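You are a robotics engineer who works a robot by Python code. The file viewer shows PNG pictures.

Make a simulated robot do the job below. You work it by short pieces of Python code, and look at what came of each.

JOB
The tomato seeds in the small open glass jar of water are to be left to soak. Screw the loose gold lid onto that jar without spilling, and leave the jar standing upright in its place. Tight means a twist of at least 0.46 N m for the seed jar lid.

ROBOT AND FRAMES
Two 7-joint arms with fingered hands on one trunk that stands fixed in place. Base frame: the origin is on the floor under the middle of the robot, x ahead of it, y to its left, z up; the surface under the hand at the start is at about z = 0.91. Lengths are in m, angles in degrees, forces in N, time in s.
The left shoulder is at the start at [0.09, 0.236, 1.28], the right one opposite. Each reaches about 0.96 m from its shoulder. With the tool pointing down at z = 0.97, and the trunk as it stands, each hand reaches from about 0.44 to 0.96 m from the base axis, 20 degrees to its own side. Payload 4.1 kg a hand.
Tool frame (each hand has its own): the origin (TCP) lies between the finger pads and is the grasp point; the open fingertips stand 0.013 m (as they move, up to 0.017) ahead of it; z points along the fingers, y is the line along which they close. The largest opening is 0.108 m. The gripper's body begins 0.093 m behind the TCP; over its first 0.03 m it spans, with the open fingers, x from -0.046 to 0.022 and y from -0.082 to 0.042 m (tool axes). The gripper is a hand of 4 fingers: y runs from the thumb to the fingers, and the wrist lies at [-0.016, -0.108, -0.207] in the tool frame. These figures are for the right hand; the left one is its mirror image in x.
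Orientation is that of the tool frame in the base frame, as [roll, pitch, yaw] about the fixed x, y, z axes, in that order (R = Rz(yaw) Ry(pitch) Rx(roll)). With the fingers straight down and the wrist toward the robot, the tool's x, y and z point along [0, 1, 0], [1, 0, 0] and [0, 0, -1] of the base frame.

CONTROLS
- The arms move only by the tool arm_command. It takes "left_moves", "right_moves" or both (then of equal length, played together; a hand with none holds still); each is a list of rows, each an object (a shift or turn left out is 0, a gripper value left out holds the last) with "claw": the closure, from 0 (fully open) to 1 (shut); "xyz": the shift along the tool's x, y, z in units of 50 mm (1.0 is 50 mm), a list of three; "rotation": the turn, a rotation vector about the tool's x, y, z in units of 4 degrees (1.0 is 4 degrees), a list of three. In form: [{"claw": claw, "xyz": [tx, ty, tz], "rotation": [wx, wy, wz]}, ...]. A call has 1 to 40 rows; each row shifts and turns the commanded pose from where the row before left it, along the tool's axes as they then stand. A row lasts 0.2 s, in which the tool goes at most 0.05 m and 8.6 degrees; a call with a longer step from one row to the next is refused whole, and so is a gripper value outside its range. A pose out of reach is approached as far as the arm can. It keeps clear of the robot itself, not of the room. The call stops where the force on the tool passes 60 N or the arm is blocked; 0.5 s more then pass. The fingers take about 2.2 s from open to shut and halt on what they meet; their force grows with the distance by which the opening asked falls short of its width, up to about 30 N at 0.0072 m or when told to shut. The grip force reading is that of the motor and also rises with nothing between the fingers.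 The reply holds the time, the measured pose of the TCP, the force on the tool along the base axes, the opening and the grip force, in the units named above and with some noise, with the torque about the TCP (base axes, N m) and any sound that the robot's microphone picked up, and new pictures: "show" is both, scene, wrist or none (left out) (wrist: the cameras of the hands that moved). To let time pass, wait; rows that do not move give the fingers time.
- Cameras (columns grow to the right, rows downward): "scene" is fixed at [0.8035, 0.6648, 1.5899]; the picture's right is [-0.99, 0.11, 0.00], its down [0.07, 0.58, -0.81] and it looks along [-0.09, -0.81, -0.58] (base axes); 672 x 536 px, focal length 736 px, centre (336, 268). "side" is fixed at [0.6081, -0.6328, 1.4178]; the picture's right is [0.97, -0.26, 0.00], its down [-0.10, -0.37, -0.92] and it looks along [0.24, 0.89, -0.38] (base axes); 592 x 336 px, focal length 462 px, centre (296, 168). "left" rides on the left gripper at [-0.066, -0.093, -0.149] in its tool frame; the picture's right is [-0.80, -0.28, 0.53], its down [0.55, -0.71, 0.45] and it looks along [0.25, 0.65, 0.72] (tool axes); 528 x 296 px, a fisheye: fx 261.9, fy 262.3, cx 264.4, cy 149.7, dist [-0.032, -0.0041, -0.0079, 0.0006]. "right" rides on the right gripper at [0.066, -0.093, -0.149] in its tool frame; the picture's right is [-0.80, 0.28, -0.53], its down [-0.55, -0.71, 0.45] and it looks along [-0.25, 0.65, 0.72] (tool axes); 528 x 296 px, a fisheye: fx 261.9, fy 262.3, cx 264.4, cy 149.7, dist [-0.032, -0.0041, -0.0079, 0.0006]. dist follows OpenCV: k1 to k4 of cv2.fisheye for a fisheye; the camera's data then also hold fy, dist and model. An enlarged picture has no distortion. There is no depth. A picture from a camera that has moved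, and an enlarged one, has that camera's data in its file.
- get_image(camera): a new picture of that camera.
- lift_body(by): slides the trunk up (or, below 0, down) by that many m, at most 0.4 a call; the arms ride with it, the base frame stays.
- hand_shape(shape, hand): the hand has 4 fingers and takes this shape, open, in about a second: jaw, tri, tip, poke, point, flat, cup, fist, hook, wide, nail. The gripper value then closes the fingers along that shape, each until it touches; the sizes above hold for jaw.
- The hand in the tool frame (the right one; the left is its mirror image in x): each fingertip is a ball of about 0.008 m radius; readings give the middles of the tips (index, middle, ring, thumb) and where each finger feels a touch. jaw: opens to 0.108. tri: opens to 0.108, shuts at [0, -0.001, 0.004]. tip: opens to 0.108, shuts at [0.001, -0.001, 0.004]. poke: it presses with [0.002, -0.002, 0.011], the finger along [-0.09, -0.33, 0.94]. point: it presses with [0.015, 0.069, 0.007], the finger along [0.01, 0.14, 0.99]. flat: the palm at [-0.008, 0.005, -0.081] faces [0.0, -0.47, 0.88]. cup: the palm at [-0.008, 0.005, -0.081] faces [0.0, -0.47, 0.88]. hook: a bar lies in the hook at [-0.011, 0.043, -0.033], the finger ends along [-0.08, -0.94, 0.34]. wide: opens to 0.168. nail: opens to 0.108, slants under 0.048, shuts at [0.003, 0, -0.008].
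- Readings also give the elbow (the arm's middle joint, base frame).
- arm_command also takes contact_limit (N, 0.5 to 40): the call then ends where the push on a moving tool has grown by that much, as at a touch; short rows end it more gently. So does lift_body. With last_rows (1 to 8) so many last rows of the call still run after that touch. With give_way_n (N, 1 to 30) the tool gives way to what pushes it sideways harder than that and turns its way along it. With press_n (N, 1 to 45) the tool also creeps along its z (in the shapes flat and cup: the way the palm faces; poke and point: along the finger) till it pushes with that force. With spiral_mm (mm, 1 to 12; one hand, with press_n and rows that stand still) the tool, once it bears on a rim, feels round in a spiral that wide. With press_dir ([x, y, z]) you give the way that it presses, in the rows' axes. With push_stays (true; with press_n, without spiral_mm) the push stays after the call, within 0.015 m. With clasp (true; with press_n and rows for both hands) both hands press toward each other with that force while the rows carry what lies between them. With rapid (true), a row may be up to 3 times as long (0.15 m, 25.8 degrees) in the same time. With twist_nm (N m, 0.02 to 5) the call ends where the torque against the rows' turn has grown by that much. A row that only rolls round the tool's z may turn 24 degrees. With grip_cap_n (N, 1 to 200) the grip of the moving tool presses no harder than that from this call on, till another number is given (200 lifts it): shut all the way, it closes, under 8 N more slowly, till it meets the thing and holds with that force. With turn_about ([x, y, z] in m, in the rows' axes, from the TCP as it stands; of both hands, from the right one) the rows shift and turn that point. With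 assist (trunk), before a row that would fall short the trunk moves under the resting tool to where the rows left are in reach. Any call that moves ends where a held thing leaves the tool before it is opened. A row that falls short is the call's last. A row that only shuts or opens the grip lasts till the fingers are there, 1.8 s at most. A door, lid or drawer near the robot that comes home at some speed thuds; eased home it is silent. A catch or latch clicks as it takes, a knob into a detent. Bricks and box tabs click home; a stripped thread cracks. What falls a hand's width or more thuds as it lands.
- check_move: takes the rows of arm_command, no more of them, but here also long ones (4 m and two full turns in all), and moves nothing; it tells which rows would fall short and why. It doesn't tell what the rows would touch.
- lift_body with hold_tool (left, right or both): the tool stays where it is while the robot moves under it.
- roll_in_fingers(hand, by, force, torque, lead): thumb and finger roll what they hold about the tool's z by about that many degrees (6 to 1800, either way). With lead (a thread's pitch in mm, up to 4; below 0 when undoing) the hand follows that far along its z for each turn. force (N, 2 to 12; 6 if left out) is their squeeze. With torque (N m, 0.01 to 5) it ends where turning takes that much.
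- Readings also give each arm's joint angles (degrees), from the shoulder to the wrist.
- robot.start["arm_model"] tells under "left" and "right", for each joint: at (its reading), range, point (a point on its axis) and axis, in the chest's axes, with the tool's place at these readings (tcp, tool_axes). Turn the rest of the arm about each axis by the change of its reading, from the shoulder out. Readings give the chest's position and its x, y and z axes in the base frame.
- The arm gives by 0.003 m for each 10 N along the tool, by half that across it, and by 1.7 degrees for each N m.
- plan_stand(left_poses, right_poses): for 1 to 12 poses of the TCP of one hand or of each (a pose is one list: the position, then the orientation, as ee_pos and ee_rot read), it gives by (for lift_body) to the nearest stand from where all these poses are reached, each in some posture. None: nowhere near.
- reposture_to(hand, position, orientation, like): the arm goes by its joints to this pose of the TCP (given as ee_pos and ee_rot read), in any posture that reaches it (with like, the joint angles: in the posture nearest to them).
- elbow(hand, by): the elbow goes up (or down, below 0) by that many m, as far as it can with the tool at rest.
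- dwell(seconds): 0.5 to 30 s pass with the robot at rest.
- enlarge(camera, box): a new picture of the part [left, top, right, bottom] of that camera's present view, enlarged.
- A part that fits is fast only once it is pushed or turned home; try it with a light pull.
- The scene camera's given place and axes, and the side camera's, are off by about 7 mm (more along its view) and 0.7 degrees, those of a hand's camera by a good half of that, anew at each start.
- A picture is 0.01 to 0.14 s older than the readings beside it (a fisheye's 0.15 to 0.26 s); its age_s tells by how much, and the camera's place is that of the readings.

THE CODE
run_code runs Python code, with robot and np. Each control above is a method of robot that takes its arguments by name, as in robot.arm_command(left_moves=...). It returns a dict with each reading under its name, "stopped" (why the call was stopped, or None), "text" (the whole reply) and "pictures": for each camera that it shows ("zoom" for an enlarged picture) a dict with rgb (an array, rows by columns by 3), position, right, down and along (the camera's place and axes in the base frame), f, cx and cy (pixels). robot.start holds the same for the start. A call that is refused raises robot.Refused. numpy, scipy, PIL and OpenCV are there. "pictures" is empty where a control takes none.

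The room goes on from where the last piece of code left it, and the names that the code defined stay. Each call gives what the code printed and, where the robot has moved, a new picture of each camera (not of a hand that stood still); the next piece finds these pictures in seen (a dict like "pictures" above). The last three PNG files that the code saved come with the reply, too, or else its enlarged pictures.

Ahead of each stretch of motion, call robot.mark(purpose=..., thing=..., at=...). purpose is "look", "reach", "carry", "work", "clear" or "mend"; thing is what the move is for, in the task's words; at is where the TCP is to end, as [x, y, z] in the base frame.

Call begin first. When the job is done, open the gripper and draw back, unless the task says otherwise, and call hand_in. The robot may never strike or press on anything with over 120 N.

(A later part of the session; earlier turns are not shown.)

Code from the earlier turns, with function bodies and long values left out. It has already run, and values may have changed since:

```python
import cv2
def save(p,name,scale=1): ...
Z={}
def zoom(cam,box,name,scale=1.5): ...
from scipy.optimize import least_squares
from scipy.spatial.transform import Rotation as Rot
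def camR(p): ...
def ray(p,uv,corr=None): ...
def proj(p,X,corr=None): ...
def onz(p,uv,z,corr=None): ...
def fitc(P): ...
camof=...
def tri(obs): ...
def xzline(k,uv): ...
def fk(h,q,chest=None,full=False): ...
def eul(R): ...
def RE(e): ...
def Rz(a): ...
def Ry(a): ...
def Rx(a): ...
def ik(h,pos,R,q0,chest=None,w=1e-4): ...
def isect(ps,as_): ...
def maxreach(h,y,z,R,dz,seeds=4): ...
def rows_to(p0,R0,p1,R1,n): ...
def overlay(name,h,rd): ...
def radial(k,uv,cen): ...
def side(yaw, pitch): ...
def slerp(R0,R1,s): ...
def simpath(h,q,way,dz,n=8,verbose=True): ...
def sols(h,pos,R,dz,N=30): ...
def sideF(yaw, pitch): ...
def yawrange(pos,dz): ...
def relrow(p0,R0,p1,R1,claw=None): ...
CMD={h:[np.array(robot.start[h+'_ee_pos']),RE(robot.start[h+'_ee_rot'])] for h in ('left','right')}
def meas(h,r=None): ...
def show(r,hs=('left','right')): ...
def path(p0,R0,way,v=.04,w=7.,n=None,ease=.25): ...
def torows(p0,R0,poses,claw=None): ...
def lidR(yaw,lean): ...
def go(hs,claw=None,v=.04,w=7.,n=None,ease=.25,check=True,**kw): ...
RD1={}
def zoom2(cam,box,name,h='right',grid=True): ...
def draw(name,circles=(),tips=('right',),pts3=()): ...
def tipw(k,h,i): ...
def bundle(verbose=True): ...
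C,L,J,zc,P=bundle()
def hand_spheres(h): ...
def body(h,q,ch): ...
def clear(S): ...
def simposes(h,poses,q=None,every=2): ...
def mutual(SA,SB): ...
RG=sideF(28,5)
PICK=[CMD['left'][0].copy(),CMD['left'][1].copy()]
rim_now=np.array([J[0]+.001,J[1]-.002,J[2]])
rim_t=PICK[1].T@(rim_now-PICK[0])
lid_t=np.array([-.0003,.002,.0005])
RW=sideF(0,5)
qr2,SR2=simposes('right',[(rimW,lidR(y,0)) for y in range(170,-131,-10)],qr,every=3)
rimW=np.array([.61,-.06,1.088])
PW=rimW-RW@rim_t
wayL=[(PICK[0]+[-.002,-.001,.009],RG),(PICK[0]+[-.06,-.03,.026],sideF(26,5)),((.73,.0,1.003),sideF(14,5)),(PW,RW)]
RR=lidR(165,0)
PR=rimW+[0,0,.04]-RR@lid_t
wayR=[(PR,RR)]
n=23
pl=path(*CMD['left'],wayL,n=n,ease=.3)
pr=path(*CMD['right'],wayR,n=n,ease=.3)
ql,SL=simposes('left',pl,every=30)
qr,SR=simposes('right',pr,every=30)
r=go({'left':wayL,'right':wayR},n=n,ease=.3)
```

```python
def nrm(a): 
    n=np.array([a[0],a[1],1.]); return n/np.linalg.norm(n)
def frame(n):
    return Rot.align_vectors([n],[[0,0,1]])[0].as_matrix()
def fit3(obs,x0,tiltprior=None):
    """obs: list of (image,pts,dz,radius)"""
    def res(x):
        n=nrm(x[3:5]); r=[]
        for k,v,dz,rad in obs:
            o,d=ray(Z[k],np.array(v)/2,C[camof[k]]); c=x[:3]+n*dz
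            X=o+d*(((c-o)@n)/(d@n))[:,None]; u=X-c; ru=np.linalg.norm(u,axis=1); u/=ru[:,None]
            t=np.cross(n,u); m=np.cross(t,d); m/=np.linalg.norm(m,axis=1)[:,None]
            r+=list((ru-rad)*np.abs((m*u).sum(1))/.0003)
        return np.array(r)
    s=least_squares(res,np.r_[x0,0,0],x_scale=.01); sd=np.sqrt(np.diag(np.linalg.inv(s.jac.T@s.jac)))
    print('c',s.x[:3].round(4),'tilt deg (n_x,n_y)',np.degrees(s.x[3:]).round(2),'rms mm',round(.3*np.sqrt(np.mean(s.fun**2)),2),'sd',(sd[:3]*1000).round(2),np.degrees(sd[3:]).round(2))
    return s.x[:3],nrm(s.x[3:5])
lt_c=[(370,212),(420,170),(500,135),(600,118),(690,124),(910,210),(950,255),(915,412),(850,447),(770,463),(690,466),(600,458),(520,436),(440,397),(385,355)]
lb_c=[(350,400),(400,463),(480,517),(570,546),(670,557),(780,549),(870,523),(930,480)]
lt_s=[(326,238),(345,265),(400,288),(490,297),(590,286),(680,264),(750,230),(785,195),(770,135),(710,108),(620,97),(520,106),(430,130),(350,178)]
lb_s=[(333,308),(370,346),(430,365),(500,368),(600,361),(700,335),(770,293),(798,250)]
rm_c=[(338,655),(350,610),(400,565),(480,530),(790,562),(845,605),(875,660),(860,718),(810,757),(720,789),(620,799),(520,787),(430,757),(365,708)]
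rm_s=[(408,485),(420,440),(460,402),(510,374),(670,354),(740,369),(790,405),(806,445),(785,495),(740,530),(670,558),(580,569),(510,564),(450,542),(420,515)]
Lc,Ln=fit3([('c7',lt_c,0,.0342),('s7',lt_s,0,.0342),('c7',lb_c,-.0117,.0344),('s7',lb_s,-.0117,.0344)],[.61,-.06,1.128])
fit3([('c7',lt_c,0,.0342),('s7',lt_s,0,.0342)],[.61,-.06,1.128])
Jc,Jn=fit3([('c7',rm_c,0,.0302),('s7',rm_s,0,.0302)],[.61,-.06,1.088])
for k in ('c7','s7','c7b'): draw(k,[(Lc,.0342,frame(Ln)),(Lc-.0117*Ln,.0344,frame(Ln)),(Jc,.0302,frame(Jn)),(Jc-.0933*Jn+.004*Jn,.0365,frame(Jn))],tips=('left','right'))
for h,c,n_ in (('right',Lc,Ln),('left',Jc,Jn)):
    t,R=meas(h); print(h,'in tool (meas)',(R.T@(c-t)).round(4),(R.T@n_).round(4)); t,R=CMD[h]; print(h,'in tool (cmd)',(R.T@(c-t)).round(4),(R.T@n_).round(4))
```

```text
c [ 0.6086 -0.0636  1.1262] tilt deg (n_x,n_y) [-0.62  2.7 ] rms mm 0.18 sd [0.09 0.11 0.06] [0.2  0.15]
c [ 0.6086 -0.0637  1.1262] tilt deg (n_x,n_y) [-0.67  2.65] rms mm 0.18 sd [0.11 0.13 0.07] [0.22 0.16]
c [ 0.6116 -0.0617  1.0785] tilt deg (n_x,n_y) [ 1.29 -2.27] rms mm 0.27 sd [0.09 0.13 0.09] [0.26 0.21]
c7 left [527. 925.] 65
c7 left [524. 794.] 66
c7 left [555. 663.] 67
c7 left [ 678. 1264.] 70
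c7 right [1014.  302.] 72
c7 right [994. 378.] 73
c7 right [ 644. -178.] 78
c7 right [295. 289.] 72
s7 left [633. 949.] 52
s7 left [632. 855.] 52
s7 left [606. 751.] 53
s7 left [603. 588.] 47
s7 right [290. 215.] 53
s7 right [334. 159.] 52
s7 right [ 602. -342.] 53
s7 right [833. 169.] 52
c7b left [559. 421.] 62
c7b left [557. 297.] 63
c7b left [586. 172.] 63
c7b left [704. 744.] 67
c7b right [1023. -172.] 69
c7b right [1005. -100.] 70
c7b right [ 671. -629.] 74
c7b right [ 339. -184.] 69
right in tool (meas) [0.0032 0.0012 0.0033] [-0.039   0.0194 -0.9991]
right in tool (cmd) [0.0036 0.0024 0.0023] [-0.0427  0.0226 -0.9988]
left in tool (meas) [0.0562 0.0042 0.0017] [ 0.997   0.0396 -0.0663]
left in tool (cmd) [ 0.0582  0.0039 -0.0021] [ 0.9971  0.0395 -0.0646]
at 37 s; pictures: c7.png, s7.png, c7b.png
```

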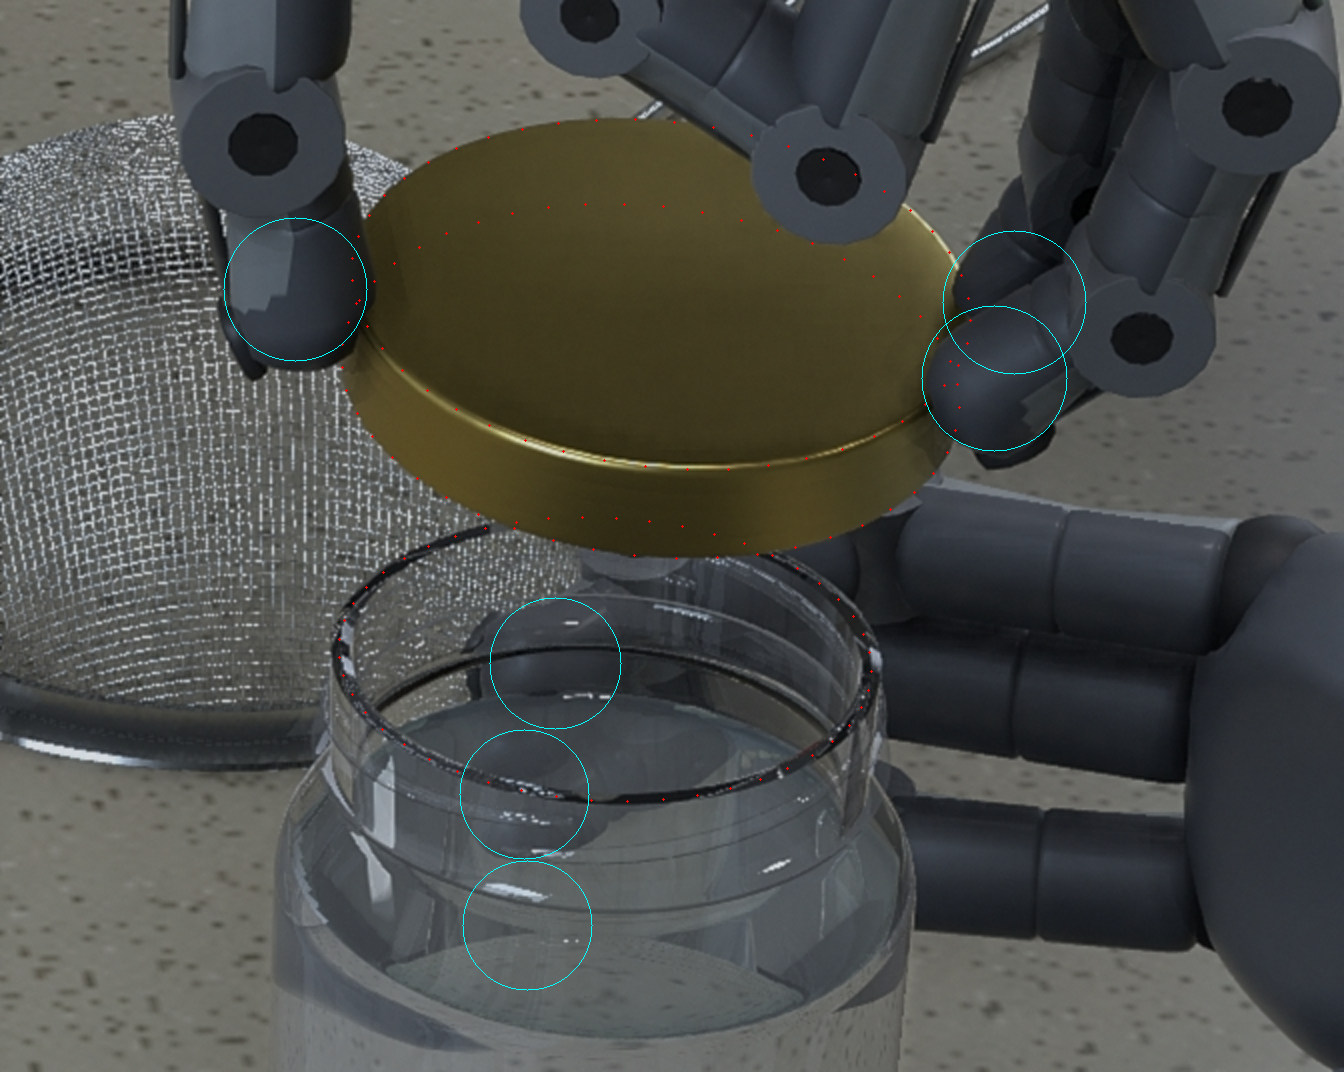

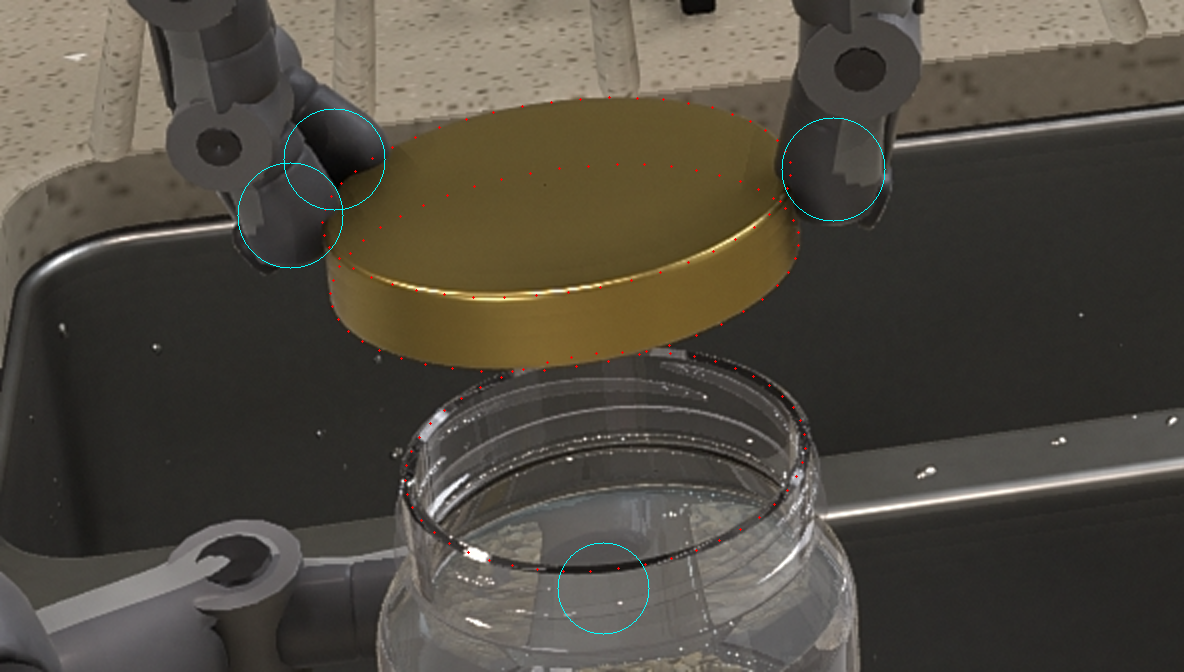

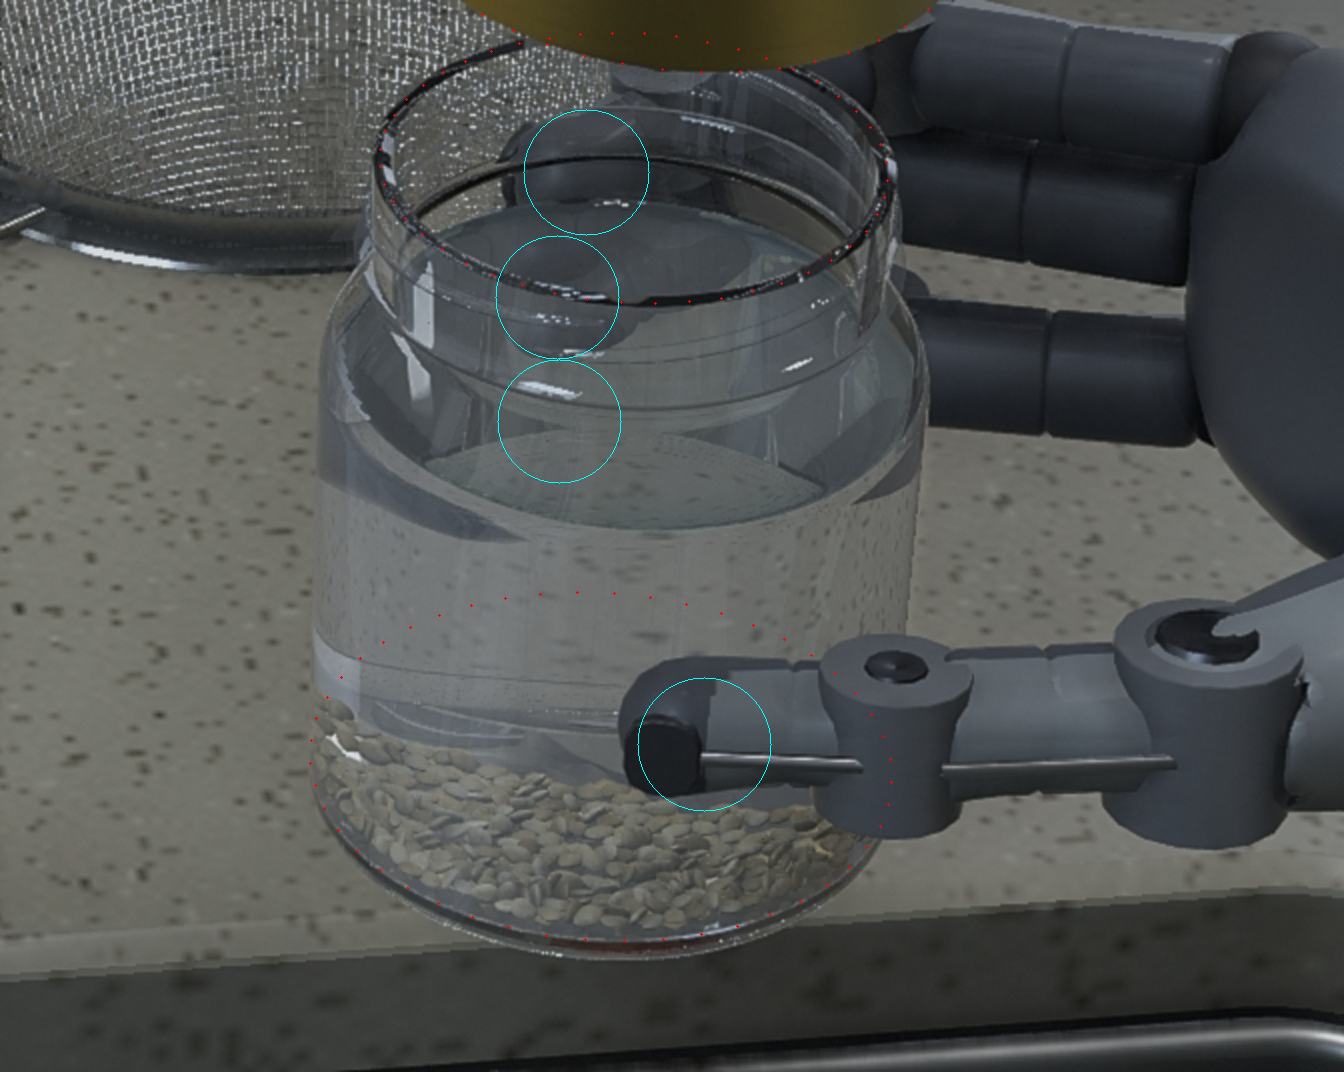

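```python
import os,glob
print(sorted(os.listdir('.')))
print(sorted(os.listdir('..')))
zoom2('left',[200,90,360,260],'l7'); zoom2('right',[195,130,325,260],'r7'); zoom2('side',[90,215,240,330],'s7b')
draw('s7b',[(Jc,.0302,frame(Jn)),(Jc-.0933*Jn+.004*Jn,.0365,frame(Jn))],tips=('left',))
print(r['text'])
```

```text
['.link', '.mark', '.new', '.shown', 'c1.png', 'c2.png', 'c3.png', 'c4.png', 'c5.png', 'c6.png', 'c7.png', 'c7b.png', 'chand.png', 'chandR.png', 'cj.png', 'cl.png', 'l0.png', 'l4.png', 'ltap.png', 'now.json', 'pics', 'printed.txt', 'r0.png', 'r1.png', 'r2.png', 'r3.png', 'rtap.png', 's1.png', 's2.png', 's3.png', 's4.png', 's5.png', 's6.png', 's7.png', 'shand.png', 'sj.png', 'sl.png', 'stap.png']
['start0']
s7b left [742. 493.] 34
s7b left [741. 431.] 35
s7b left [724. 362.] 35
s7b left [722. 254.] 31
t: 36.6
left_ee_pos: [0.6049, -0.0575, 1.0227]
left_ee_rot: [179.9, -84.9, 0.1]
left_contact_force: [0.3, -0.2, -4.2]
left_moment: [0.03, -0.03, 0.01]
left_opening: 0.058
left_finger_force: 29.9
left_shape: jaw
left_fingertips: [[-0.009, 0.0404, 0.0042], [0.0095, 0.0422, 0.0038], [0.0284, 0.0422, -0.0002], [0.0033, -0.0414, 0.0036]]
left_touch: [[-0.009, 0.0361, 0.0047], [0.0099, 0.0362, 0.0033], [0.026, 0.0369, 0.0011], [0.0035, -0.0356, 0.0027]]
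left_joint angles: [47.2, 32.8, -77.6, 115.5, -35.0, -52.7, 2.5]
left_elbow: [0.3697, 0.3799, 1.0259]
right_ee_pos: [0.6106, -0.0609, 1.1295]
right_ee_rot: [-179.8, -0.2, -105.4]
right_contact_force: [-0.5, -0.3, 0.0]
right_moment: [0.0, 0.01, 0.01]
right_opening: 0.0578
right_finger_force: 24.1
right_shape: tri
right_fingertips: [[0.0087, 0.0401, 0.0044], [-0.0083, 0.0382, 0.0038], [-0.0268, -0.0052, -0.0708], [-0.0041, -0.0387, 0.0031]]
right_touch: [[0.0089, 0.036, 0.0056], [-0.0076, 0.0338, 0.0052], -, [-0.0015, -0.0335, 0.0038]]
right_joint angles: [91.8, 34.4, -63.6, 72.8, 130.6, -109.6, -96.3]
right_elbow: [0.4653, -0.3092, 1.3083]
left joints allow a turn about the tool's z of: [190.0, -130.0]
right joints allow a turn about the tool's z of: [300.0, -80.0]
trunk travel left (down, up): [-0.744, 0.196]
chest position: [0.0063, -0.0003, 1.237]
chest axes: [[1.0, 0.0, -0.005], [0.0, 1.0, 0.0], [0.005, 0.0, 1.0]]
at 37 s; pictures: l7.png, r7.png, s7b.png
```

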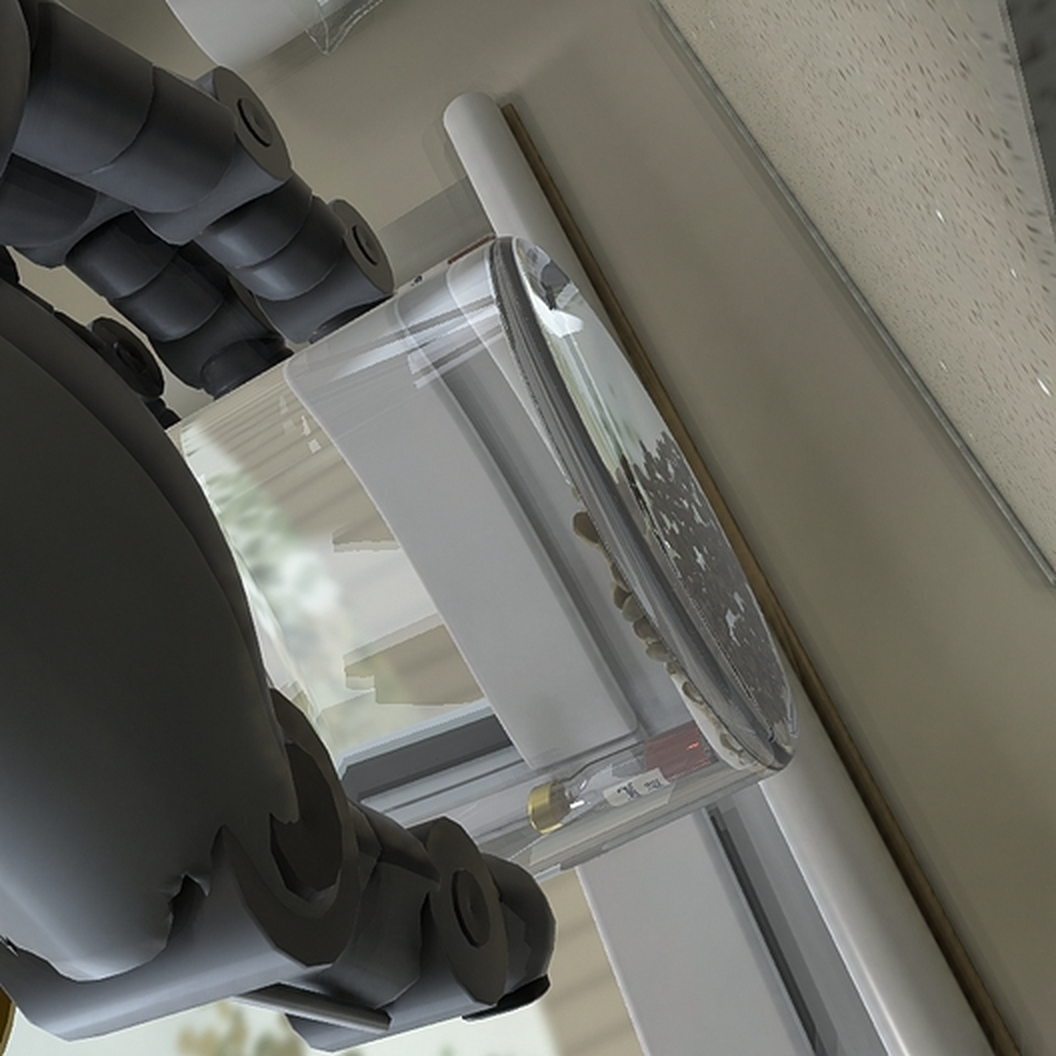

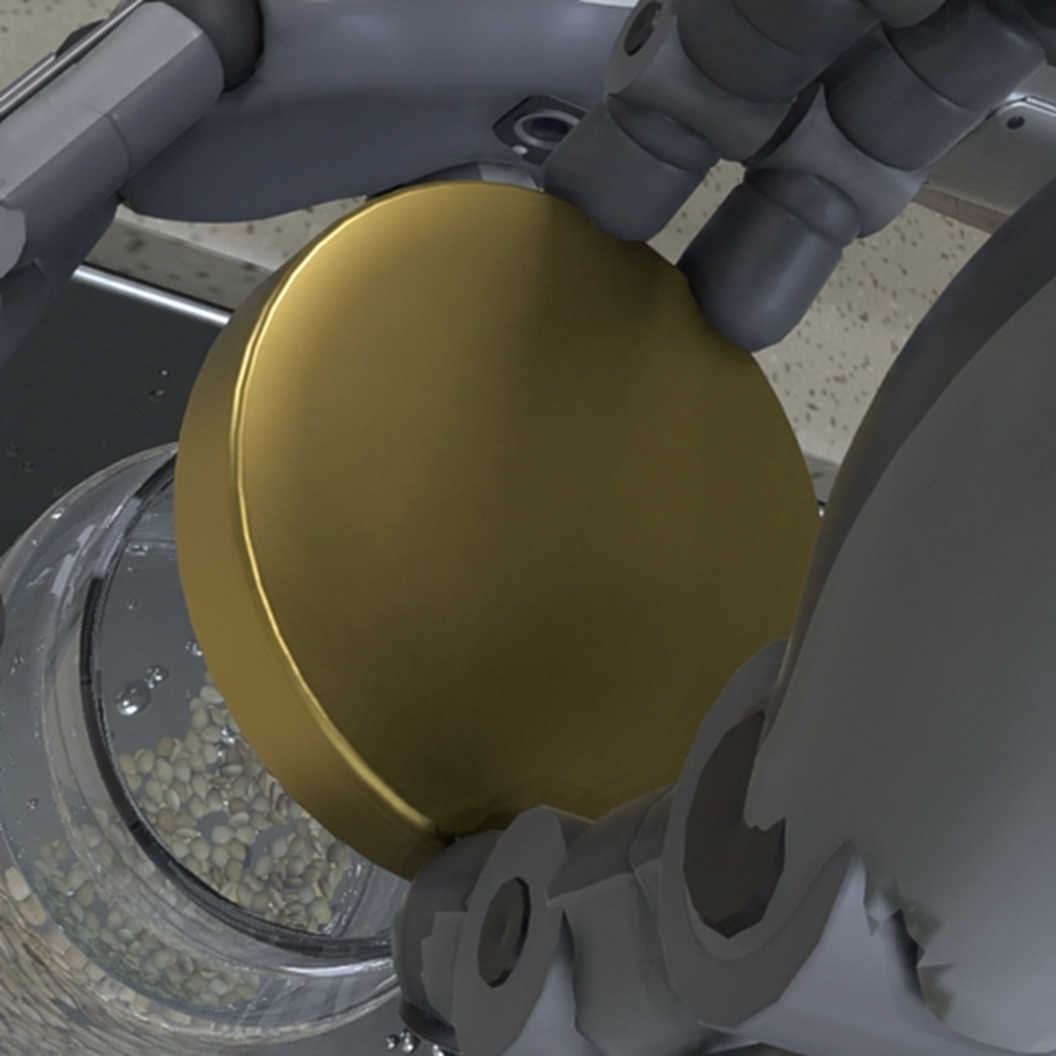

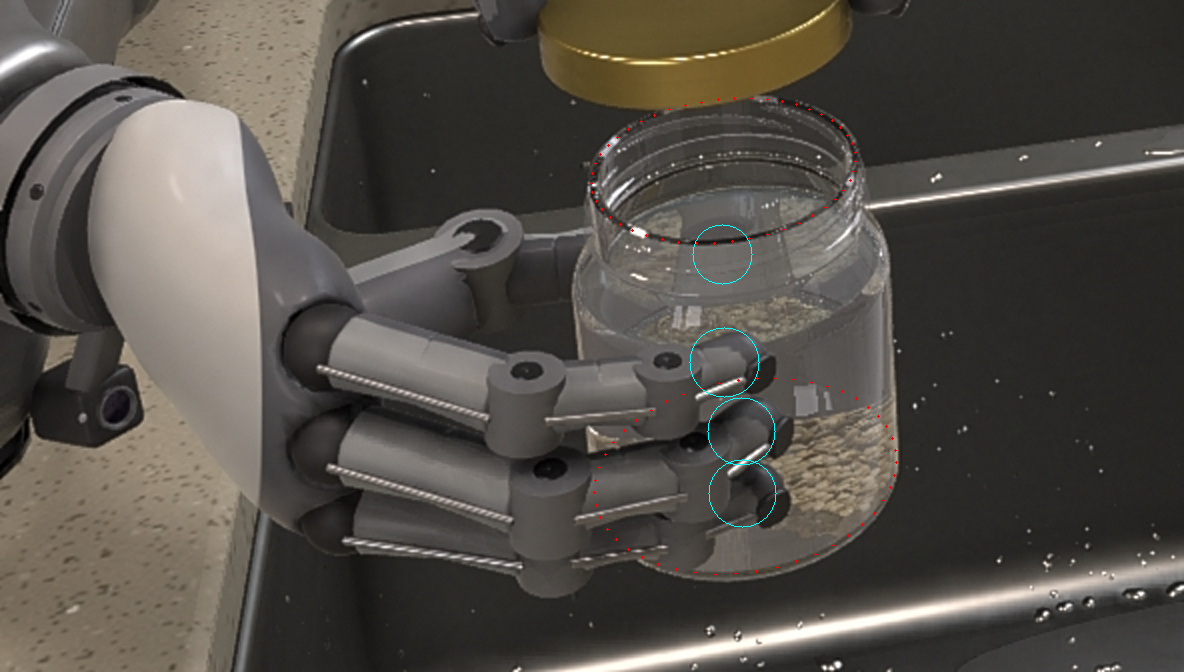

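```python
r=robot.dwell(seconds=1.0); show(r)
zoom2('left',[200,90,360,260],'l8'); zoom2('right',[195,130,325,260],'r8'); zoom2('scene',[370,240,490,345],'c8b')
def shift(a,b,box):
    A=cv2.cvtColor(Z[a]['rgb'],cv2.COLOR_RGB2GRAY).astype(np.float32);B=cv2.cvtColor(Z[b]['rgb'],cv2.COLOR_RGB2GRAY).astype(np.float32)
    x0,y0,x1,y1=[v//2 for v in box]; T=A[y0:y1,x0:x1]; m=cv2.matchTemplate(B,T,cv2.TM_CCOEFF_NORMED); _,mx,_,(x,y)=cv2.minMaxLoc(m)
    def sub(l,c,r_): return .5*(l-r_)/(l-2*c+r_)
    try: x,y=x+sub(m[y,x-1],m[y,x],m[y,x+1]),y+sub(m[y-1,x],m[y,x],m[y+1,x])
    except Exception: pass
    return round(2*(x-x0),1),round(2*(y-y0),1),round(mx,2)
print('jar in left cam',shift('l7','l8',(480,220,810,790)),'jar scene',shift('c7b','c8b',(340,700,800,960)),'thumb scene',shift('c7b','c8b',(810,620,1300,850)),'lid',shift('r7','r8',(170,200,450,700)))
```

```text
t 37.6 stopped None chest [0.0063, -0.0002, 1.237]
left [0.6049, -0.0575, 1.0227] [179.9, -84.9, 0.1] F [-0.2, 0.3, -3.7] M [0.01, 0.04, -0.02] open 0.058 grip 30.0
   q [47.2, 32.8, -77.6, 115.5, -35.0, -52.7, 2.5] elbow [0.3697, 0.3799, 1.0259] tips [[-0.009, 0.0404, 0.0042], [0.0095, 0.0422, 0.0038], [0.0284, 0.0422, -0.0002], [0.0033, -0.0414, 0.0036]]
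right [0.6107, -0.0609, 1.1295] [-179.8, -0.2, -105.4] F [0.2, 0.6, -0.5] M [-0.02, 0.0, -0.01] open 0.0579 grip 24.2
   q [91.8, 34.4, -63.6, 72.7, 130.6, -109.6, -96.3] elbow [0.4653, -0.3092, 1.3083] tips [[0.0087, 0.0401, 0.0044], [-0.0083, 0.0382, 0.0038], [-0.0268, -0.0052, -0.0708], [-0.0041, -0.0387, 0.0031]]
    left_mean force : [0.07, 0.03, -3.85]
    left_touch : [[-0.0091, 0.0354, 0.0038], [0.0103, 0.0374, 0.0036], [0.0261, 0.0375, 0.0011], [0.0036, -0.0359, 0.0029]]
    right_mean force : [-0.13, 0.15, -0.2]
    right_touch : [[0.0089, 0.0357, 0.0048], [-0.0077, 0.0338, 0.0054], None, [-0.0022, -0.0327, 0.0036]]
jar in left cam (np.float32(-0.0), np.float32(0.0), 1.0) jar scene (np.float32(0.3), np.float32(-0.1), 0.99) thumb scene (np.float32(0.3), np.float32(0.0), 1.0) lid (np.float32(-0.3), np.float32(-0.1), 0.99)
at 38 s; pictures: scene, side, l8.png, r8.png, c8b.png
```

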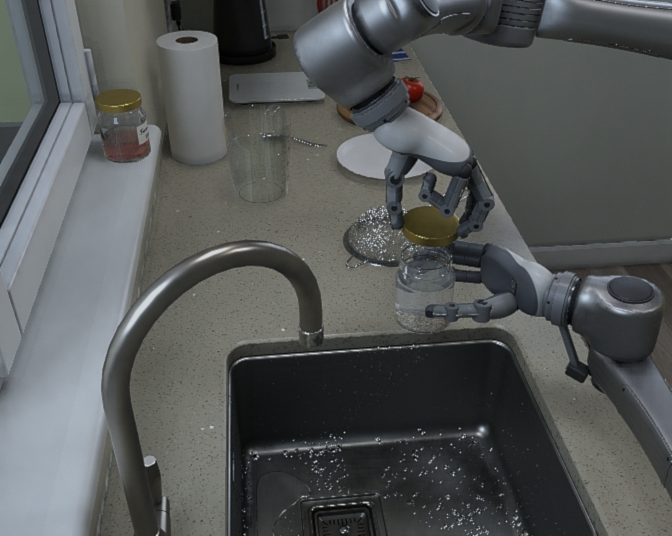

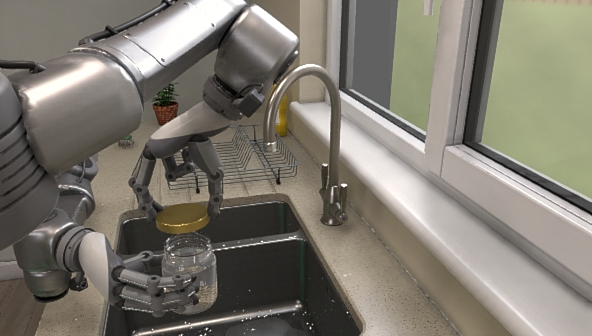

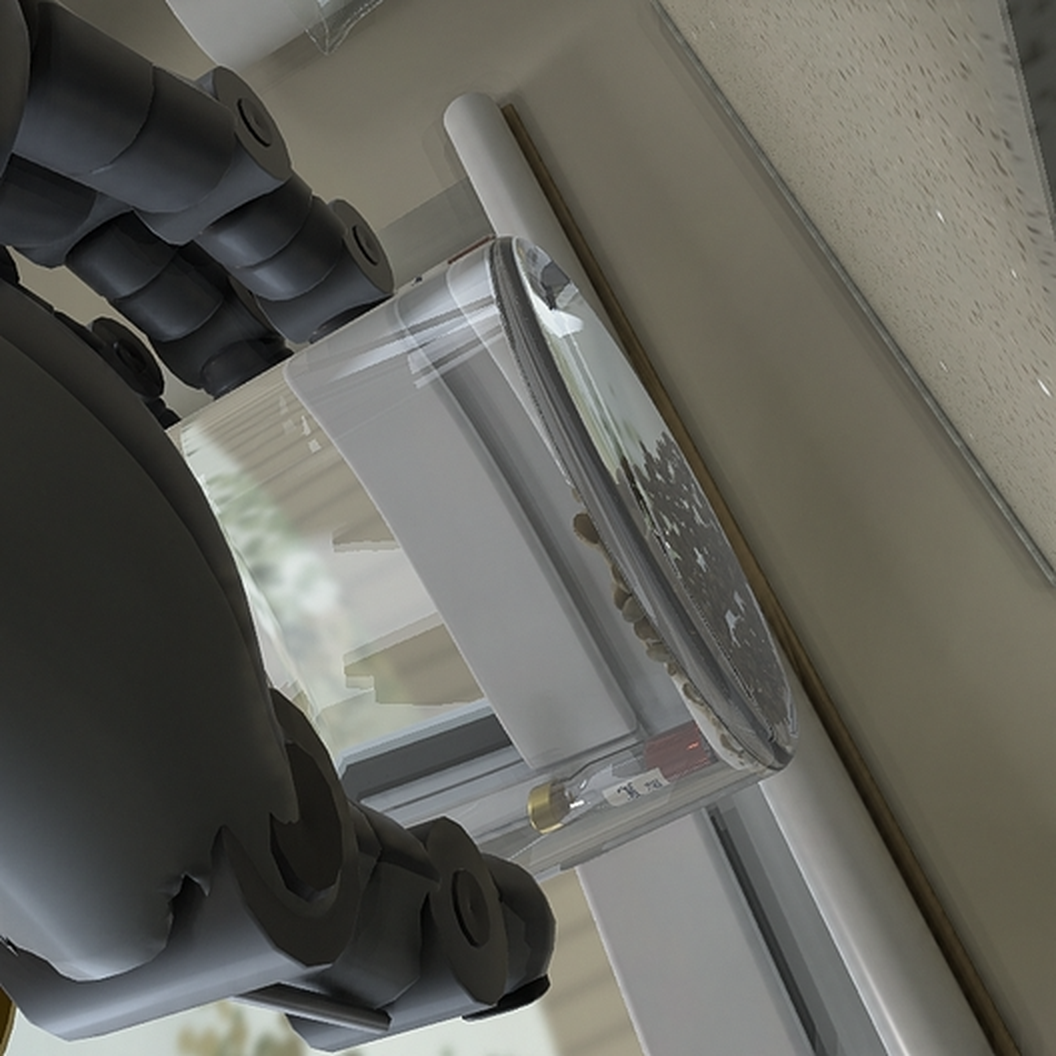

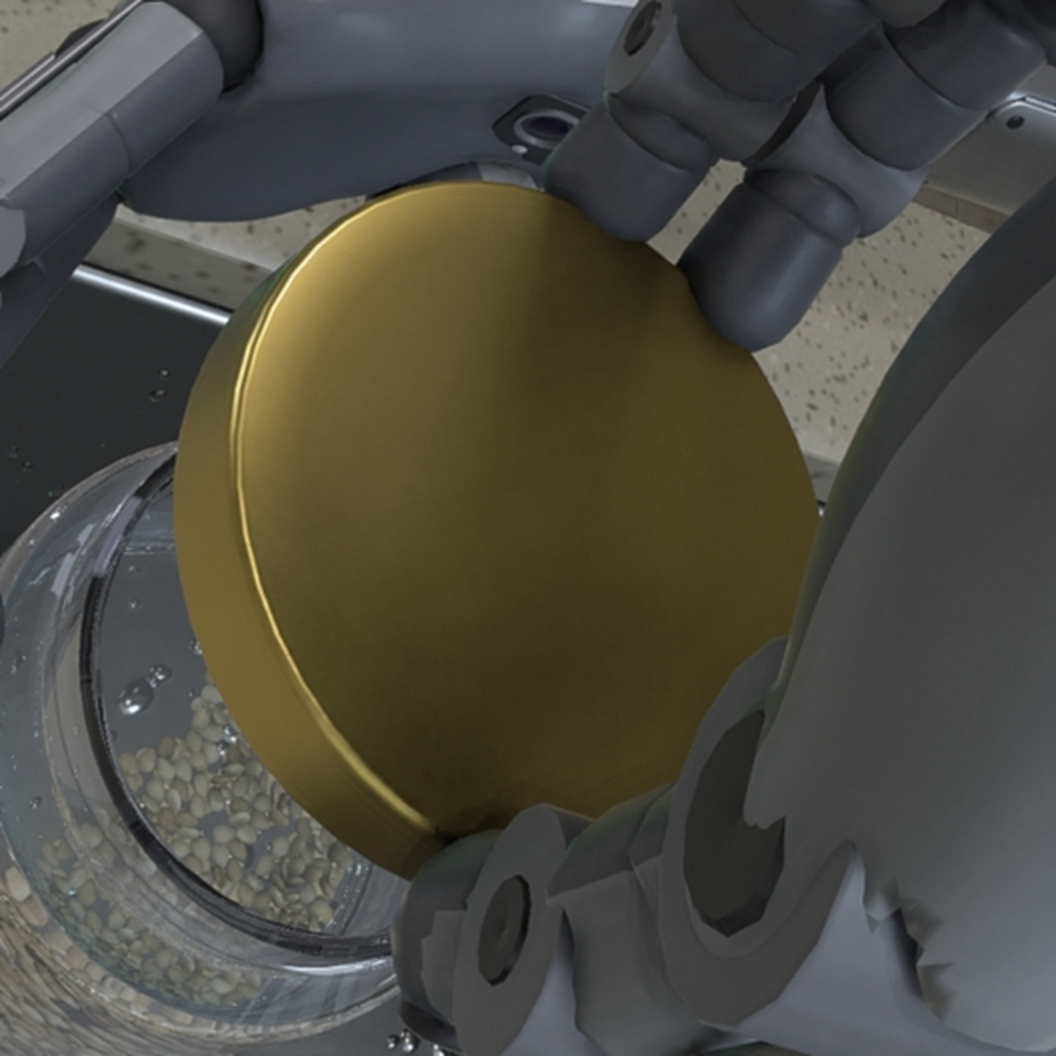

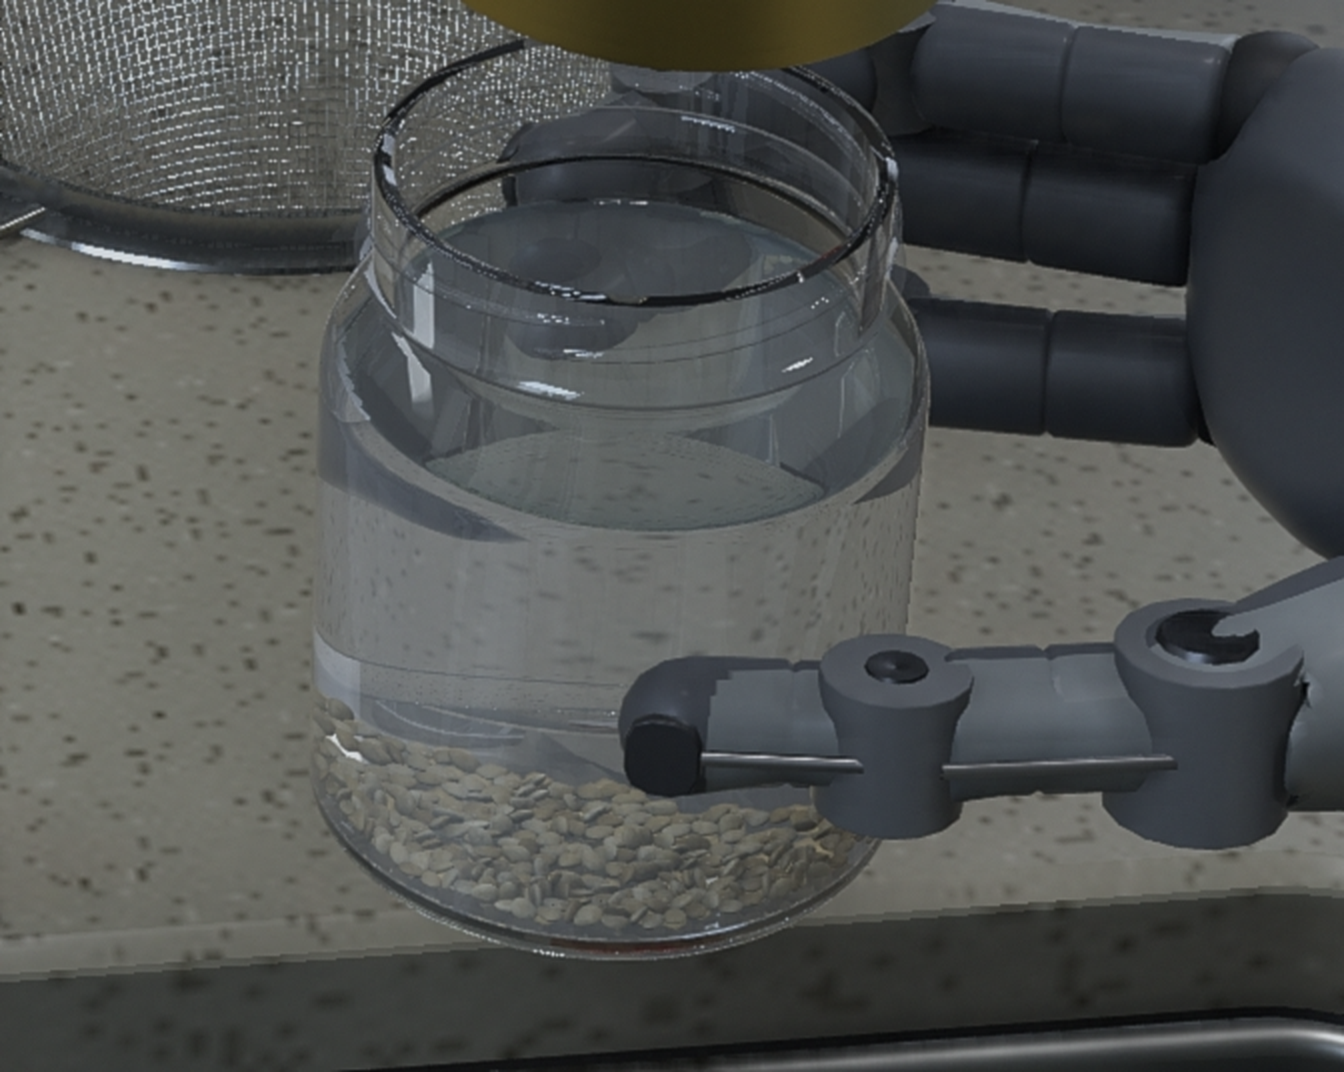

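```python
for nm,o in (('PIP',{'c6':(601,88),'s6':(659,361)}),('DIP',{'c6':(447,199),'s6':(716,336)}),('MCP',{'c6':(908,88),'s6':(494,388)}),('thumbMCP',{'c6':(1000,553),'s4':None})):
    if None in o.values(): continue
    X,e=tri(o); print(nm,X,e,'radius',np.linalg.norm(X[:2]-rim_now[:2]).round(4),'height',(X[2]-zc).round(4),'tool',(PICK[1].T@(X-PICK[0])).round(4))
for nm,o in (('thumb',{'c7':(300,298),'s7':(832,172)}),('index',{'c7':(1015,265),'s7':(288,213)}),('nailT',{'c7':(255,378),'s7':(872,226)})):
    X,e=tri(o); print(nm,X,e,'rel lid',(frame(Ln).T@(X-Lc)).round(4))
rim_t=CMD['left'][1].T@(Jc-CMD['left'][0]); ax_t=CMD['left'][1].T@Jn
def leftpose(rimpos,yaw):
    R=sideF(yaw,5); R=Rot.align_vectors([[0,0,1]],[R@ax_t])[0].as_matrix()@R
    return np.array(rimpos)-R@rim_t,R
for spot,yaw in (((.70,-.175),-30),((.70,-.175),-20),((.66,-.175),-30),((.74,-.175),-20)):
    p,R=leftpose((*spot,zc+.0933),yaw)
    print(spot,yaw); ql,SL=simposes('left',path(*CMD['left'],[(p+[0,0,.04],R),(p,R)],n=8),every=20)
    print([float(clear([s])['counter']) for s in SL[-1]])
print(onz(Z['scene0'],[(300,334),(350,332),(400,330),(450,328),(346,262),(360,262),(400,267),(430,250)],zc,C['scene']).round(3))
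```

```text
PIP [0.9086 0.0273 0.9826] [np.float64(0.0003), np.float64(0.0003)] radius 0.0703 height 0.0716 tool [ 0.0421  0.0571 -0.0465]
DIP [0.933  0.0441 0.977 ] [np.float64(0.0), np.float64(0.0)] radius 0.0535 height 0.066 tool [ 0.0391  0.0537 -0.0167]
MCP [0.8601 0.0295 0.98  ] [np.float64(0.0006), np.float64(0.0006)] radius 0.0909 height 0.069 tool [ 0.0359  0.0323 -0.0879]
thumb [ 0.6487 -0.0667  1.1257] [np.float64(0.0001), np.float64(0.0001)] rel lid [ 0.0401 -0.003  -0.0011]
index [ 0.5693 -0.0622  1.1275] [np.float64(0.0005), np.float64(0.0005)] rel lid [-0.0393  0.0014  0.0018]
nailT [ 0.6537 -0.0665  1.1156] [np.float64(0.0006), np.float64(0.0006)] rel lid [ 0.045  -0.0023 -0.0112]
(0.7, -0.175) -30
0 [ 0.615 -0.065  1.02 ] [ 48.  33. -77. 112. -36. -48.   4.] 0.0 elb [0.37 0.38 1.03] {'tap': 0.21, 'lever': 0.339, 'counter': 0.031, 'sill': 0.338}
7 [ 0.699 -0.173  0.946] [ 40.  13. -53.  70. -38.  15.  -9.] 0.0 elb [0.35 0.27 0.96] {'tap': 0.204, 'lever': 0.315, 'counter': -0.028, 'sill': 0.24}
[0.019, 0.038, 0.056, 0.029, 0.018, 0.043, 0.07, 0.017, 0.042, 0.064, 0.028, 0.027, 0.02, 0.034, 0.058, 0.071, 0.077, -0.024, -0.028, -0.019, 0.007, 0.034, 0.062, -0.001, 0.189, 0.142, 0.095, 0.049, 0.004]
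(0.7, -0.175) -20
0 [ 0.615 -0.066  1.02 ] [ 48.  32. -77. 112. -35. -49.   4.] 0.0 elb [0.37 0.38 1.03] {'tap': 0.21, 'lever': 0.339, 'counter': 0.031, 'sill': 0.338}
7 [ 0.699 -0.173  0.946] [ 37.  10. -51.  73. -49.   4.  -3.] 0.0 elb [0.33 0.25 0.94] {'tap': 0.238, 'lever': 0.338, 'counter': -0.04, 'sill': 0.25}
[0.019, 0.038, 0.056, 0.03, 0.018, 0.043, 0.07, 0.017, 0.042, 0.064, 0.026, 0.021, 0.02, 0.024, 0.042, 0.043, 0.06, -0.037, -0.038, -0.04, -0.017, 0.009, 0.036, -0.005, 0.189, 0.142, 0.094, 0.047, 0.0]
(0.66, -0.175) -30
0 [ 0.612 -0.065  1.02 ] [ 47.  33. -77. 113. -36. -48.   4.] 0.0 elb [0.37 0.38 1.03] {'tap': 0.212, 'lever': 0.341, 'counter': 0.031, 'sill': 0.341}
7 [ 0.659 -0.173  0.946] [ 37.  15. -56.  78. -41.  10.  -6.] 0.0 elb [0.33 0.29 0.95] {'tap': 0.234, 'lever': 0.352, 'counter': -0.036, 'sill': 0.278}
[0.019, 0.038, 0.056, 0.029, 0.018, 0.043, 0.07, 0.017, 0.042, 0.064, 0.028, 0.027, 0.02, 0.034, 0.058, 0.037, 0.077, -0.031, -0.034, -0.036, -0.024, 0.001, 0.025, -0.002, 0.191, 0.144, 0.097, 0.05, 0.003]
(0.74, -0.175) -20
0 [ 0.617 -0.066  1.02 ] [ 48.  32. -77. 112. -35. -49.   4.] 0.0 elb [0.37 0.38 1.03] {'tap': 0.209, 'lever': 0.337, 'counter': 0.031, 'sill': 0.336}
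7 [ 0.739 -0.173  0.946] [ 40.   6. -47.  64. -44.   9.  -9.] 0.0 elb [0.34 0.23 0.95] {'tap': 0.21, 'lever': 0.316, 'counter': -0.032, 'sill': 0.212}
[0.019, 0.038, 0.056, 0.03, 0.018, 0.043, 0.07, 0.017, 0.042, 0.064, 0.026, 0.021, 0.02, 0.024, 0.042, 0.074, 0.06, -0.03, -0.032, -0.018, 0.011, 0.041, 0.07, -0.005, 0.188, 0.141, 0.094, 0.047, 0.0]
[[ 0.765 -0.128  0.911]
 [ 0.694 -0.125  0.911]
 [ 0.623 -0.122  0.911]
 [ 0.551 -0.118  0.911]
 [ 0.678 -0.297  0.911]
 [ 0.656 -0.295  0.911]
 [ 0.595 -0.274  0.911]
 [ 0.537 -0.317  0.911]]
at 38 s; pictures: none, as the robot has not moved
```

```python
lt_r=[(238,420),(255,345),(300,265),(370,205),(450,183),(530,190),(660,255),(760,370),(800,450),(820,515),(242,520),(265,610),(300,690),(360,775),(420,825)]
lb_r=[(175,500),(185,590),(220,700),(290,795),(380,865)]
c_,n_=fit3([('r7',lt_r,0,.0342),('r7',lb_r,-.0117,.0344)],[.61,-.06,1.128])
t,R=meas('right',RD1['r7']); print('hand cam: in tool',(R.T@(c_-t)).round(4),(R.T@n_).round(4))
# bookkeeping in the commanded frame
t,R=CMD['right']; lidc_t=R.T@(Lc-t); lidn_t=R.T@Ln
Ra=Rot.align_vectors([Jn],[Ln])[0].as_matrix()@R
tgt=Jc+Jn*(.0117+.002); pa=tgt-Ra@lidc_t
print(pa,t)
robot.mark(purpose='carry',thing='gold lid',at=[float(v) for v in (pa-Jn*.008).round(3)])
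r=go({'right':[(pa+Jn*.012,Ra),(pa,Ra)]},n=6)
zoom2('scene',[375,220,480,310],'c9'); zoom2('side',[140,205,232,281],'s9')
for k in ('c9','s9'): draw(k,[(tgt,.0342,frame(Jn)),(tgt-.0117*Jn,.0344,frame(Jn)),(Jc,.0302,frame(Jn))],tips=())
```

```text
c [ 0.6064 -0.062   1.126 ] tilt deg (n_x,n_y) [0.21 3.11] rms mm 0.13 sd [0.48 0.38 0.9 ] [0.67 0.5 ]
hand cam: in tool [0.0022 0.0038 0.0035] [-0.0498  0.0073 -0.9987]
[ 0.61526438 -0.05958083  1.09466669] [ 0.61185421 -0.06080742  1.1285    ]
t 39.3 stopped None chest [0.0058, -0.0004, 1.2363]
right [0.615, -0.0576, 1.0957] [176.7, 4.3, -105.4] F [-0.6, 0.4, 0.6] M [-0.03, 0.01, -0.02] open 0.0579 grip 24.1
   q [88.0, 34.1, -63.1, 71.3, 130.7, -107.3, -101.1] elbow [0.4661, -0.312, 1.285] tips [[0.0087, 0.0401, 0.0044], [-0.0102, 0.0383, 0.004], [-0.0268, -0.0052, -0.0708], [-0.0041, -0.0387, 0.0031]]
    left_touch : [[-0.0089, 0.0356, 0.0044], [0.0101, 0.0368, 0.0046], [0.0256, 0.0365, 0.001], [0.0046, -0.0362, 0.0028]]
    right_touch : [[0.0086, 0.0358, 0.0051], [-0.0077, 0.0338, 0.0052], None, [-0.0018, -0.0328, 0.0031]]
    right joints allow a turn about the tool's z of : [300.0, -80.0]
right rows 6 err mm [-0.3  2.   1. ] deg [ 0.05  0.16 -0.23]
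at 39 s; pictures: scene, right, side, c9.png, s9.png
```

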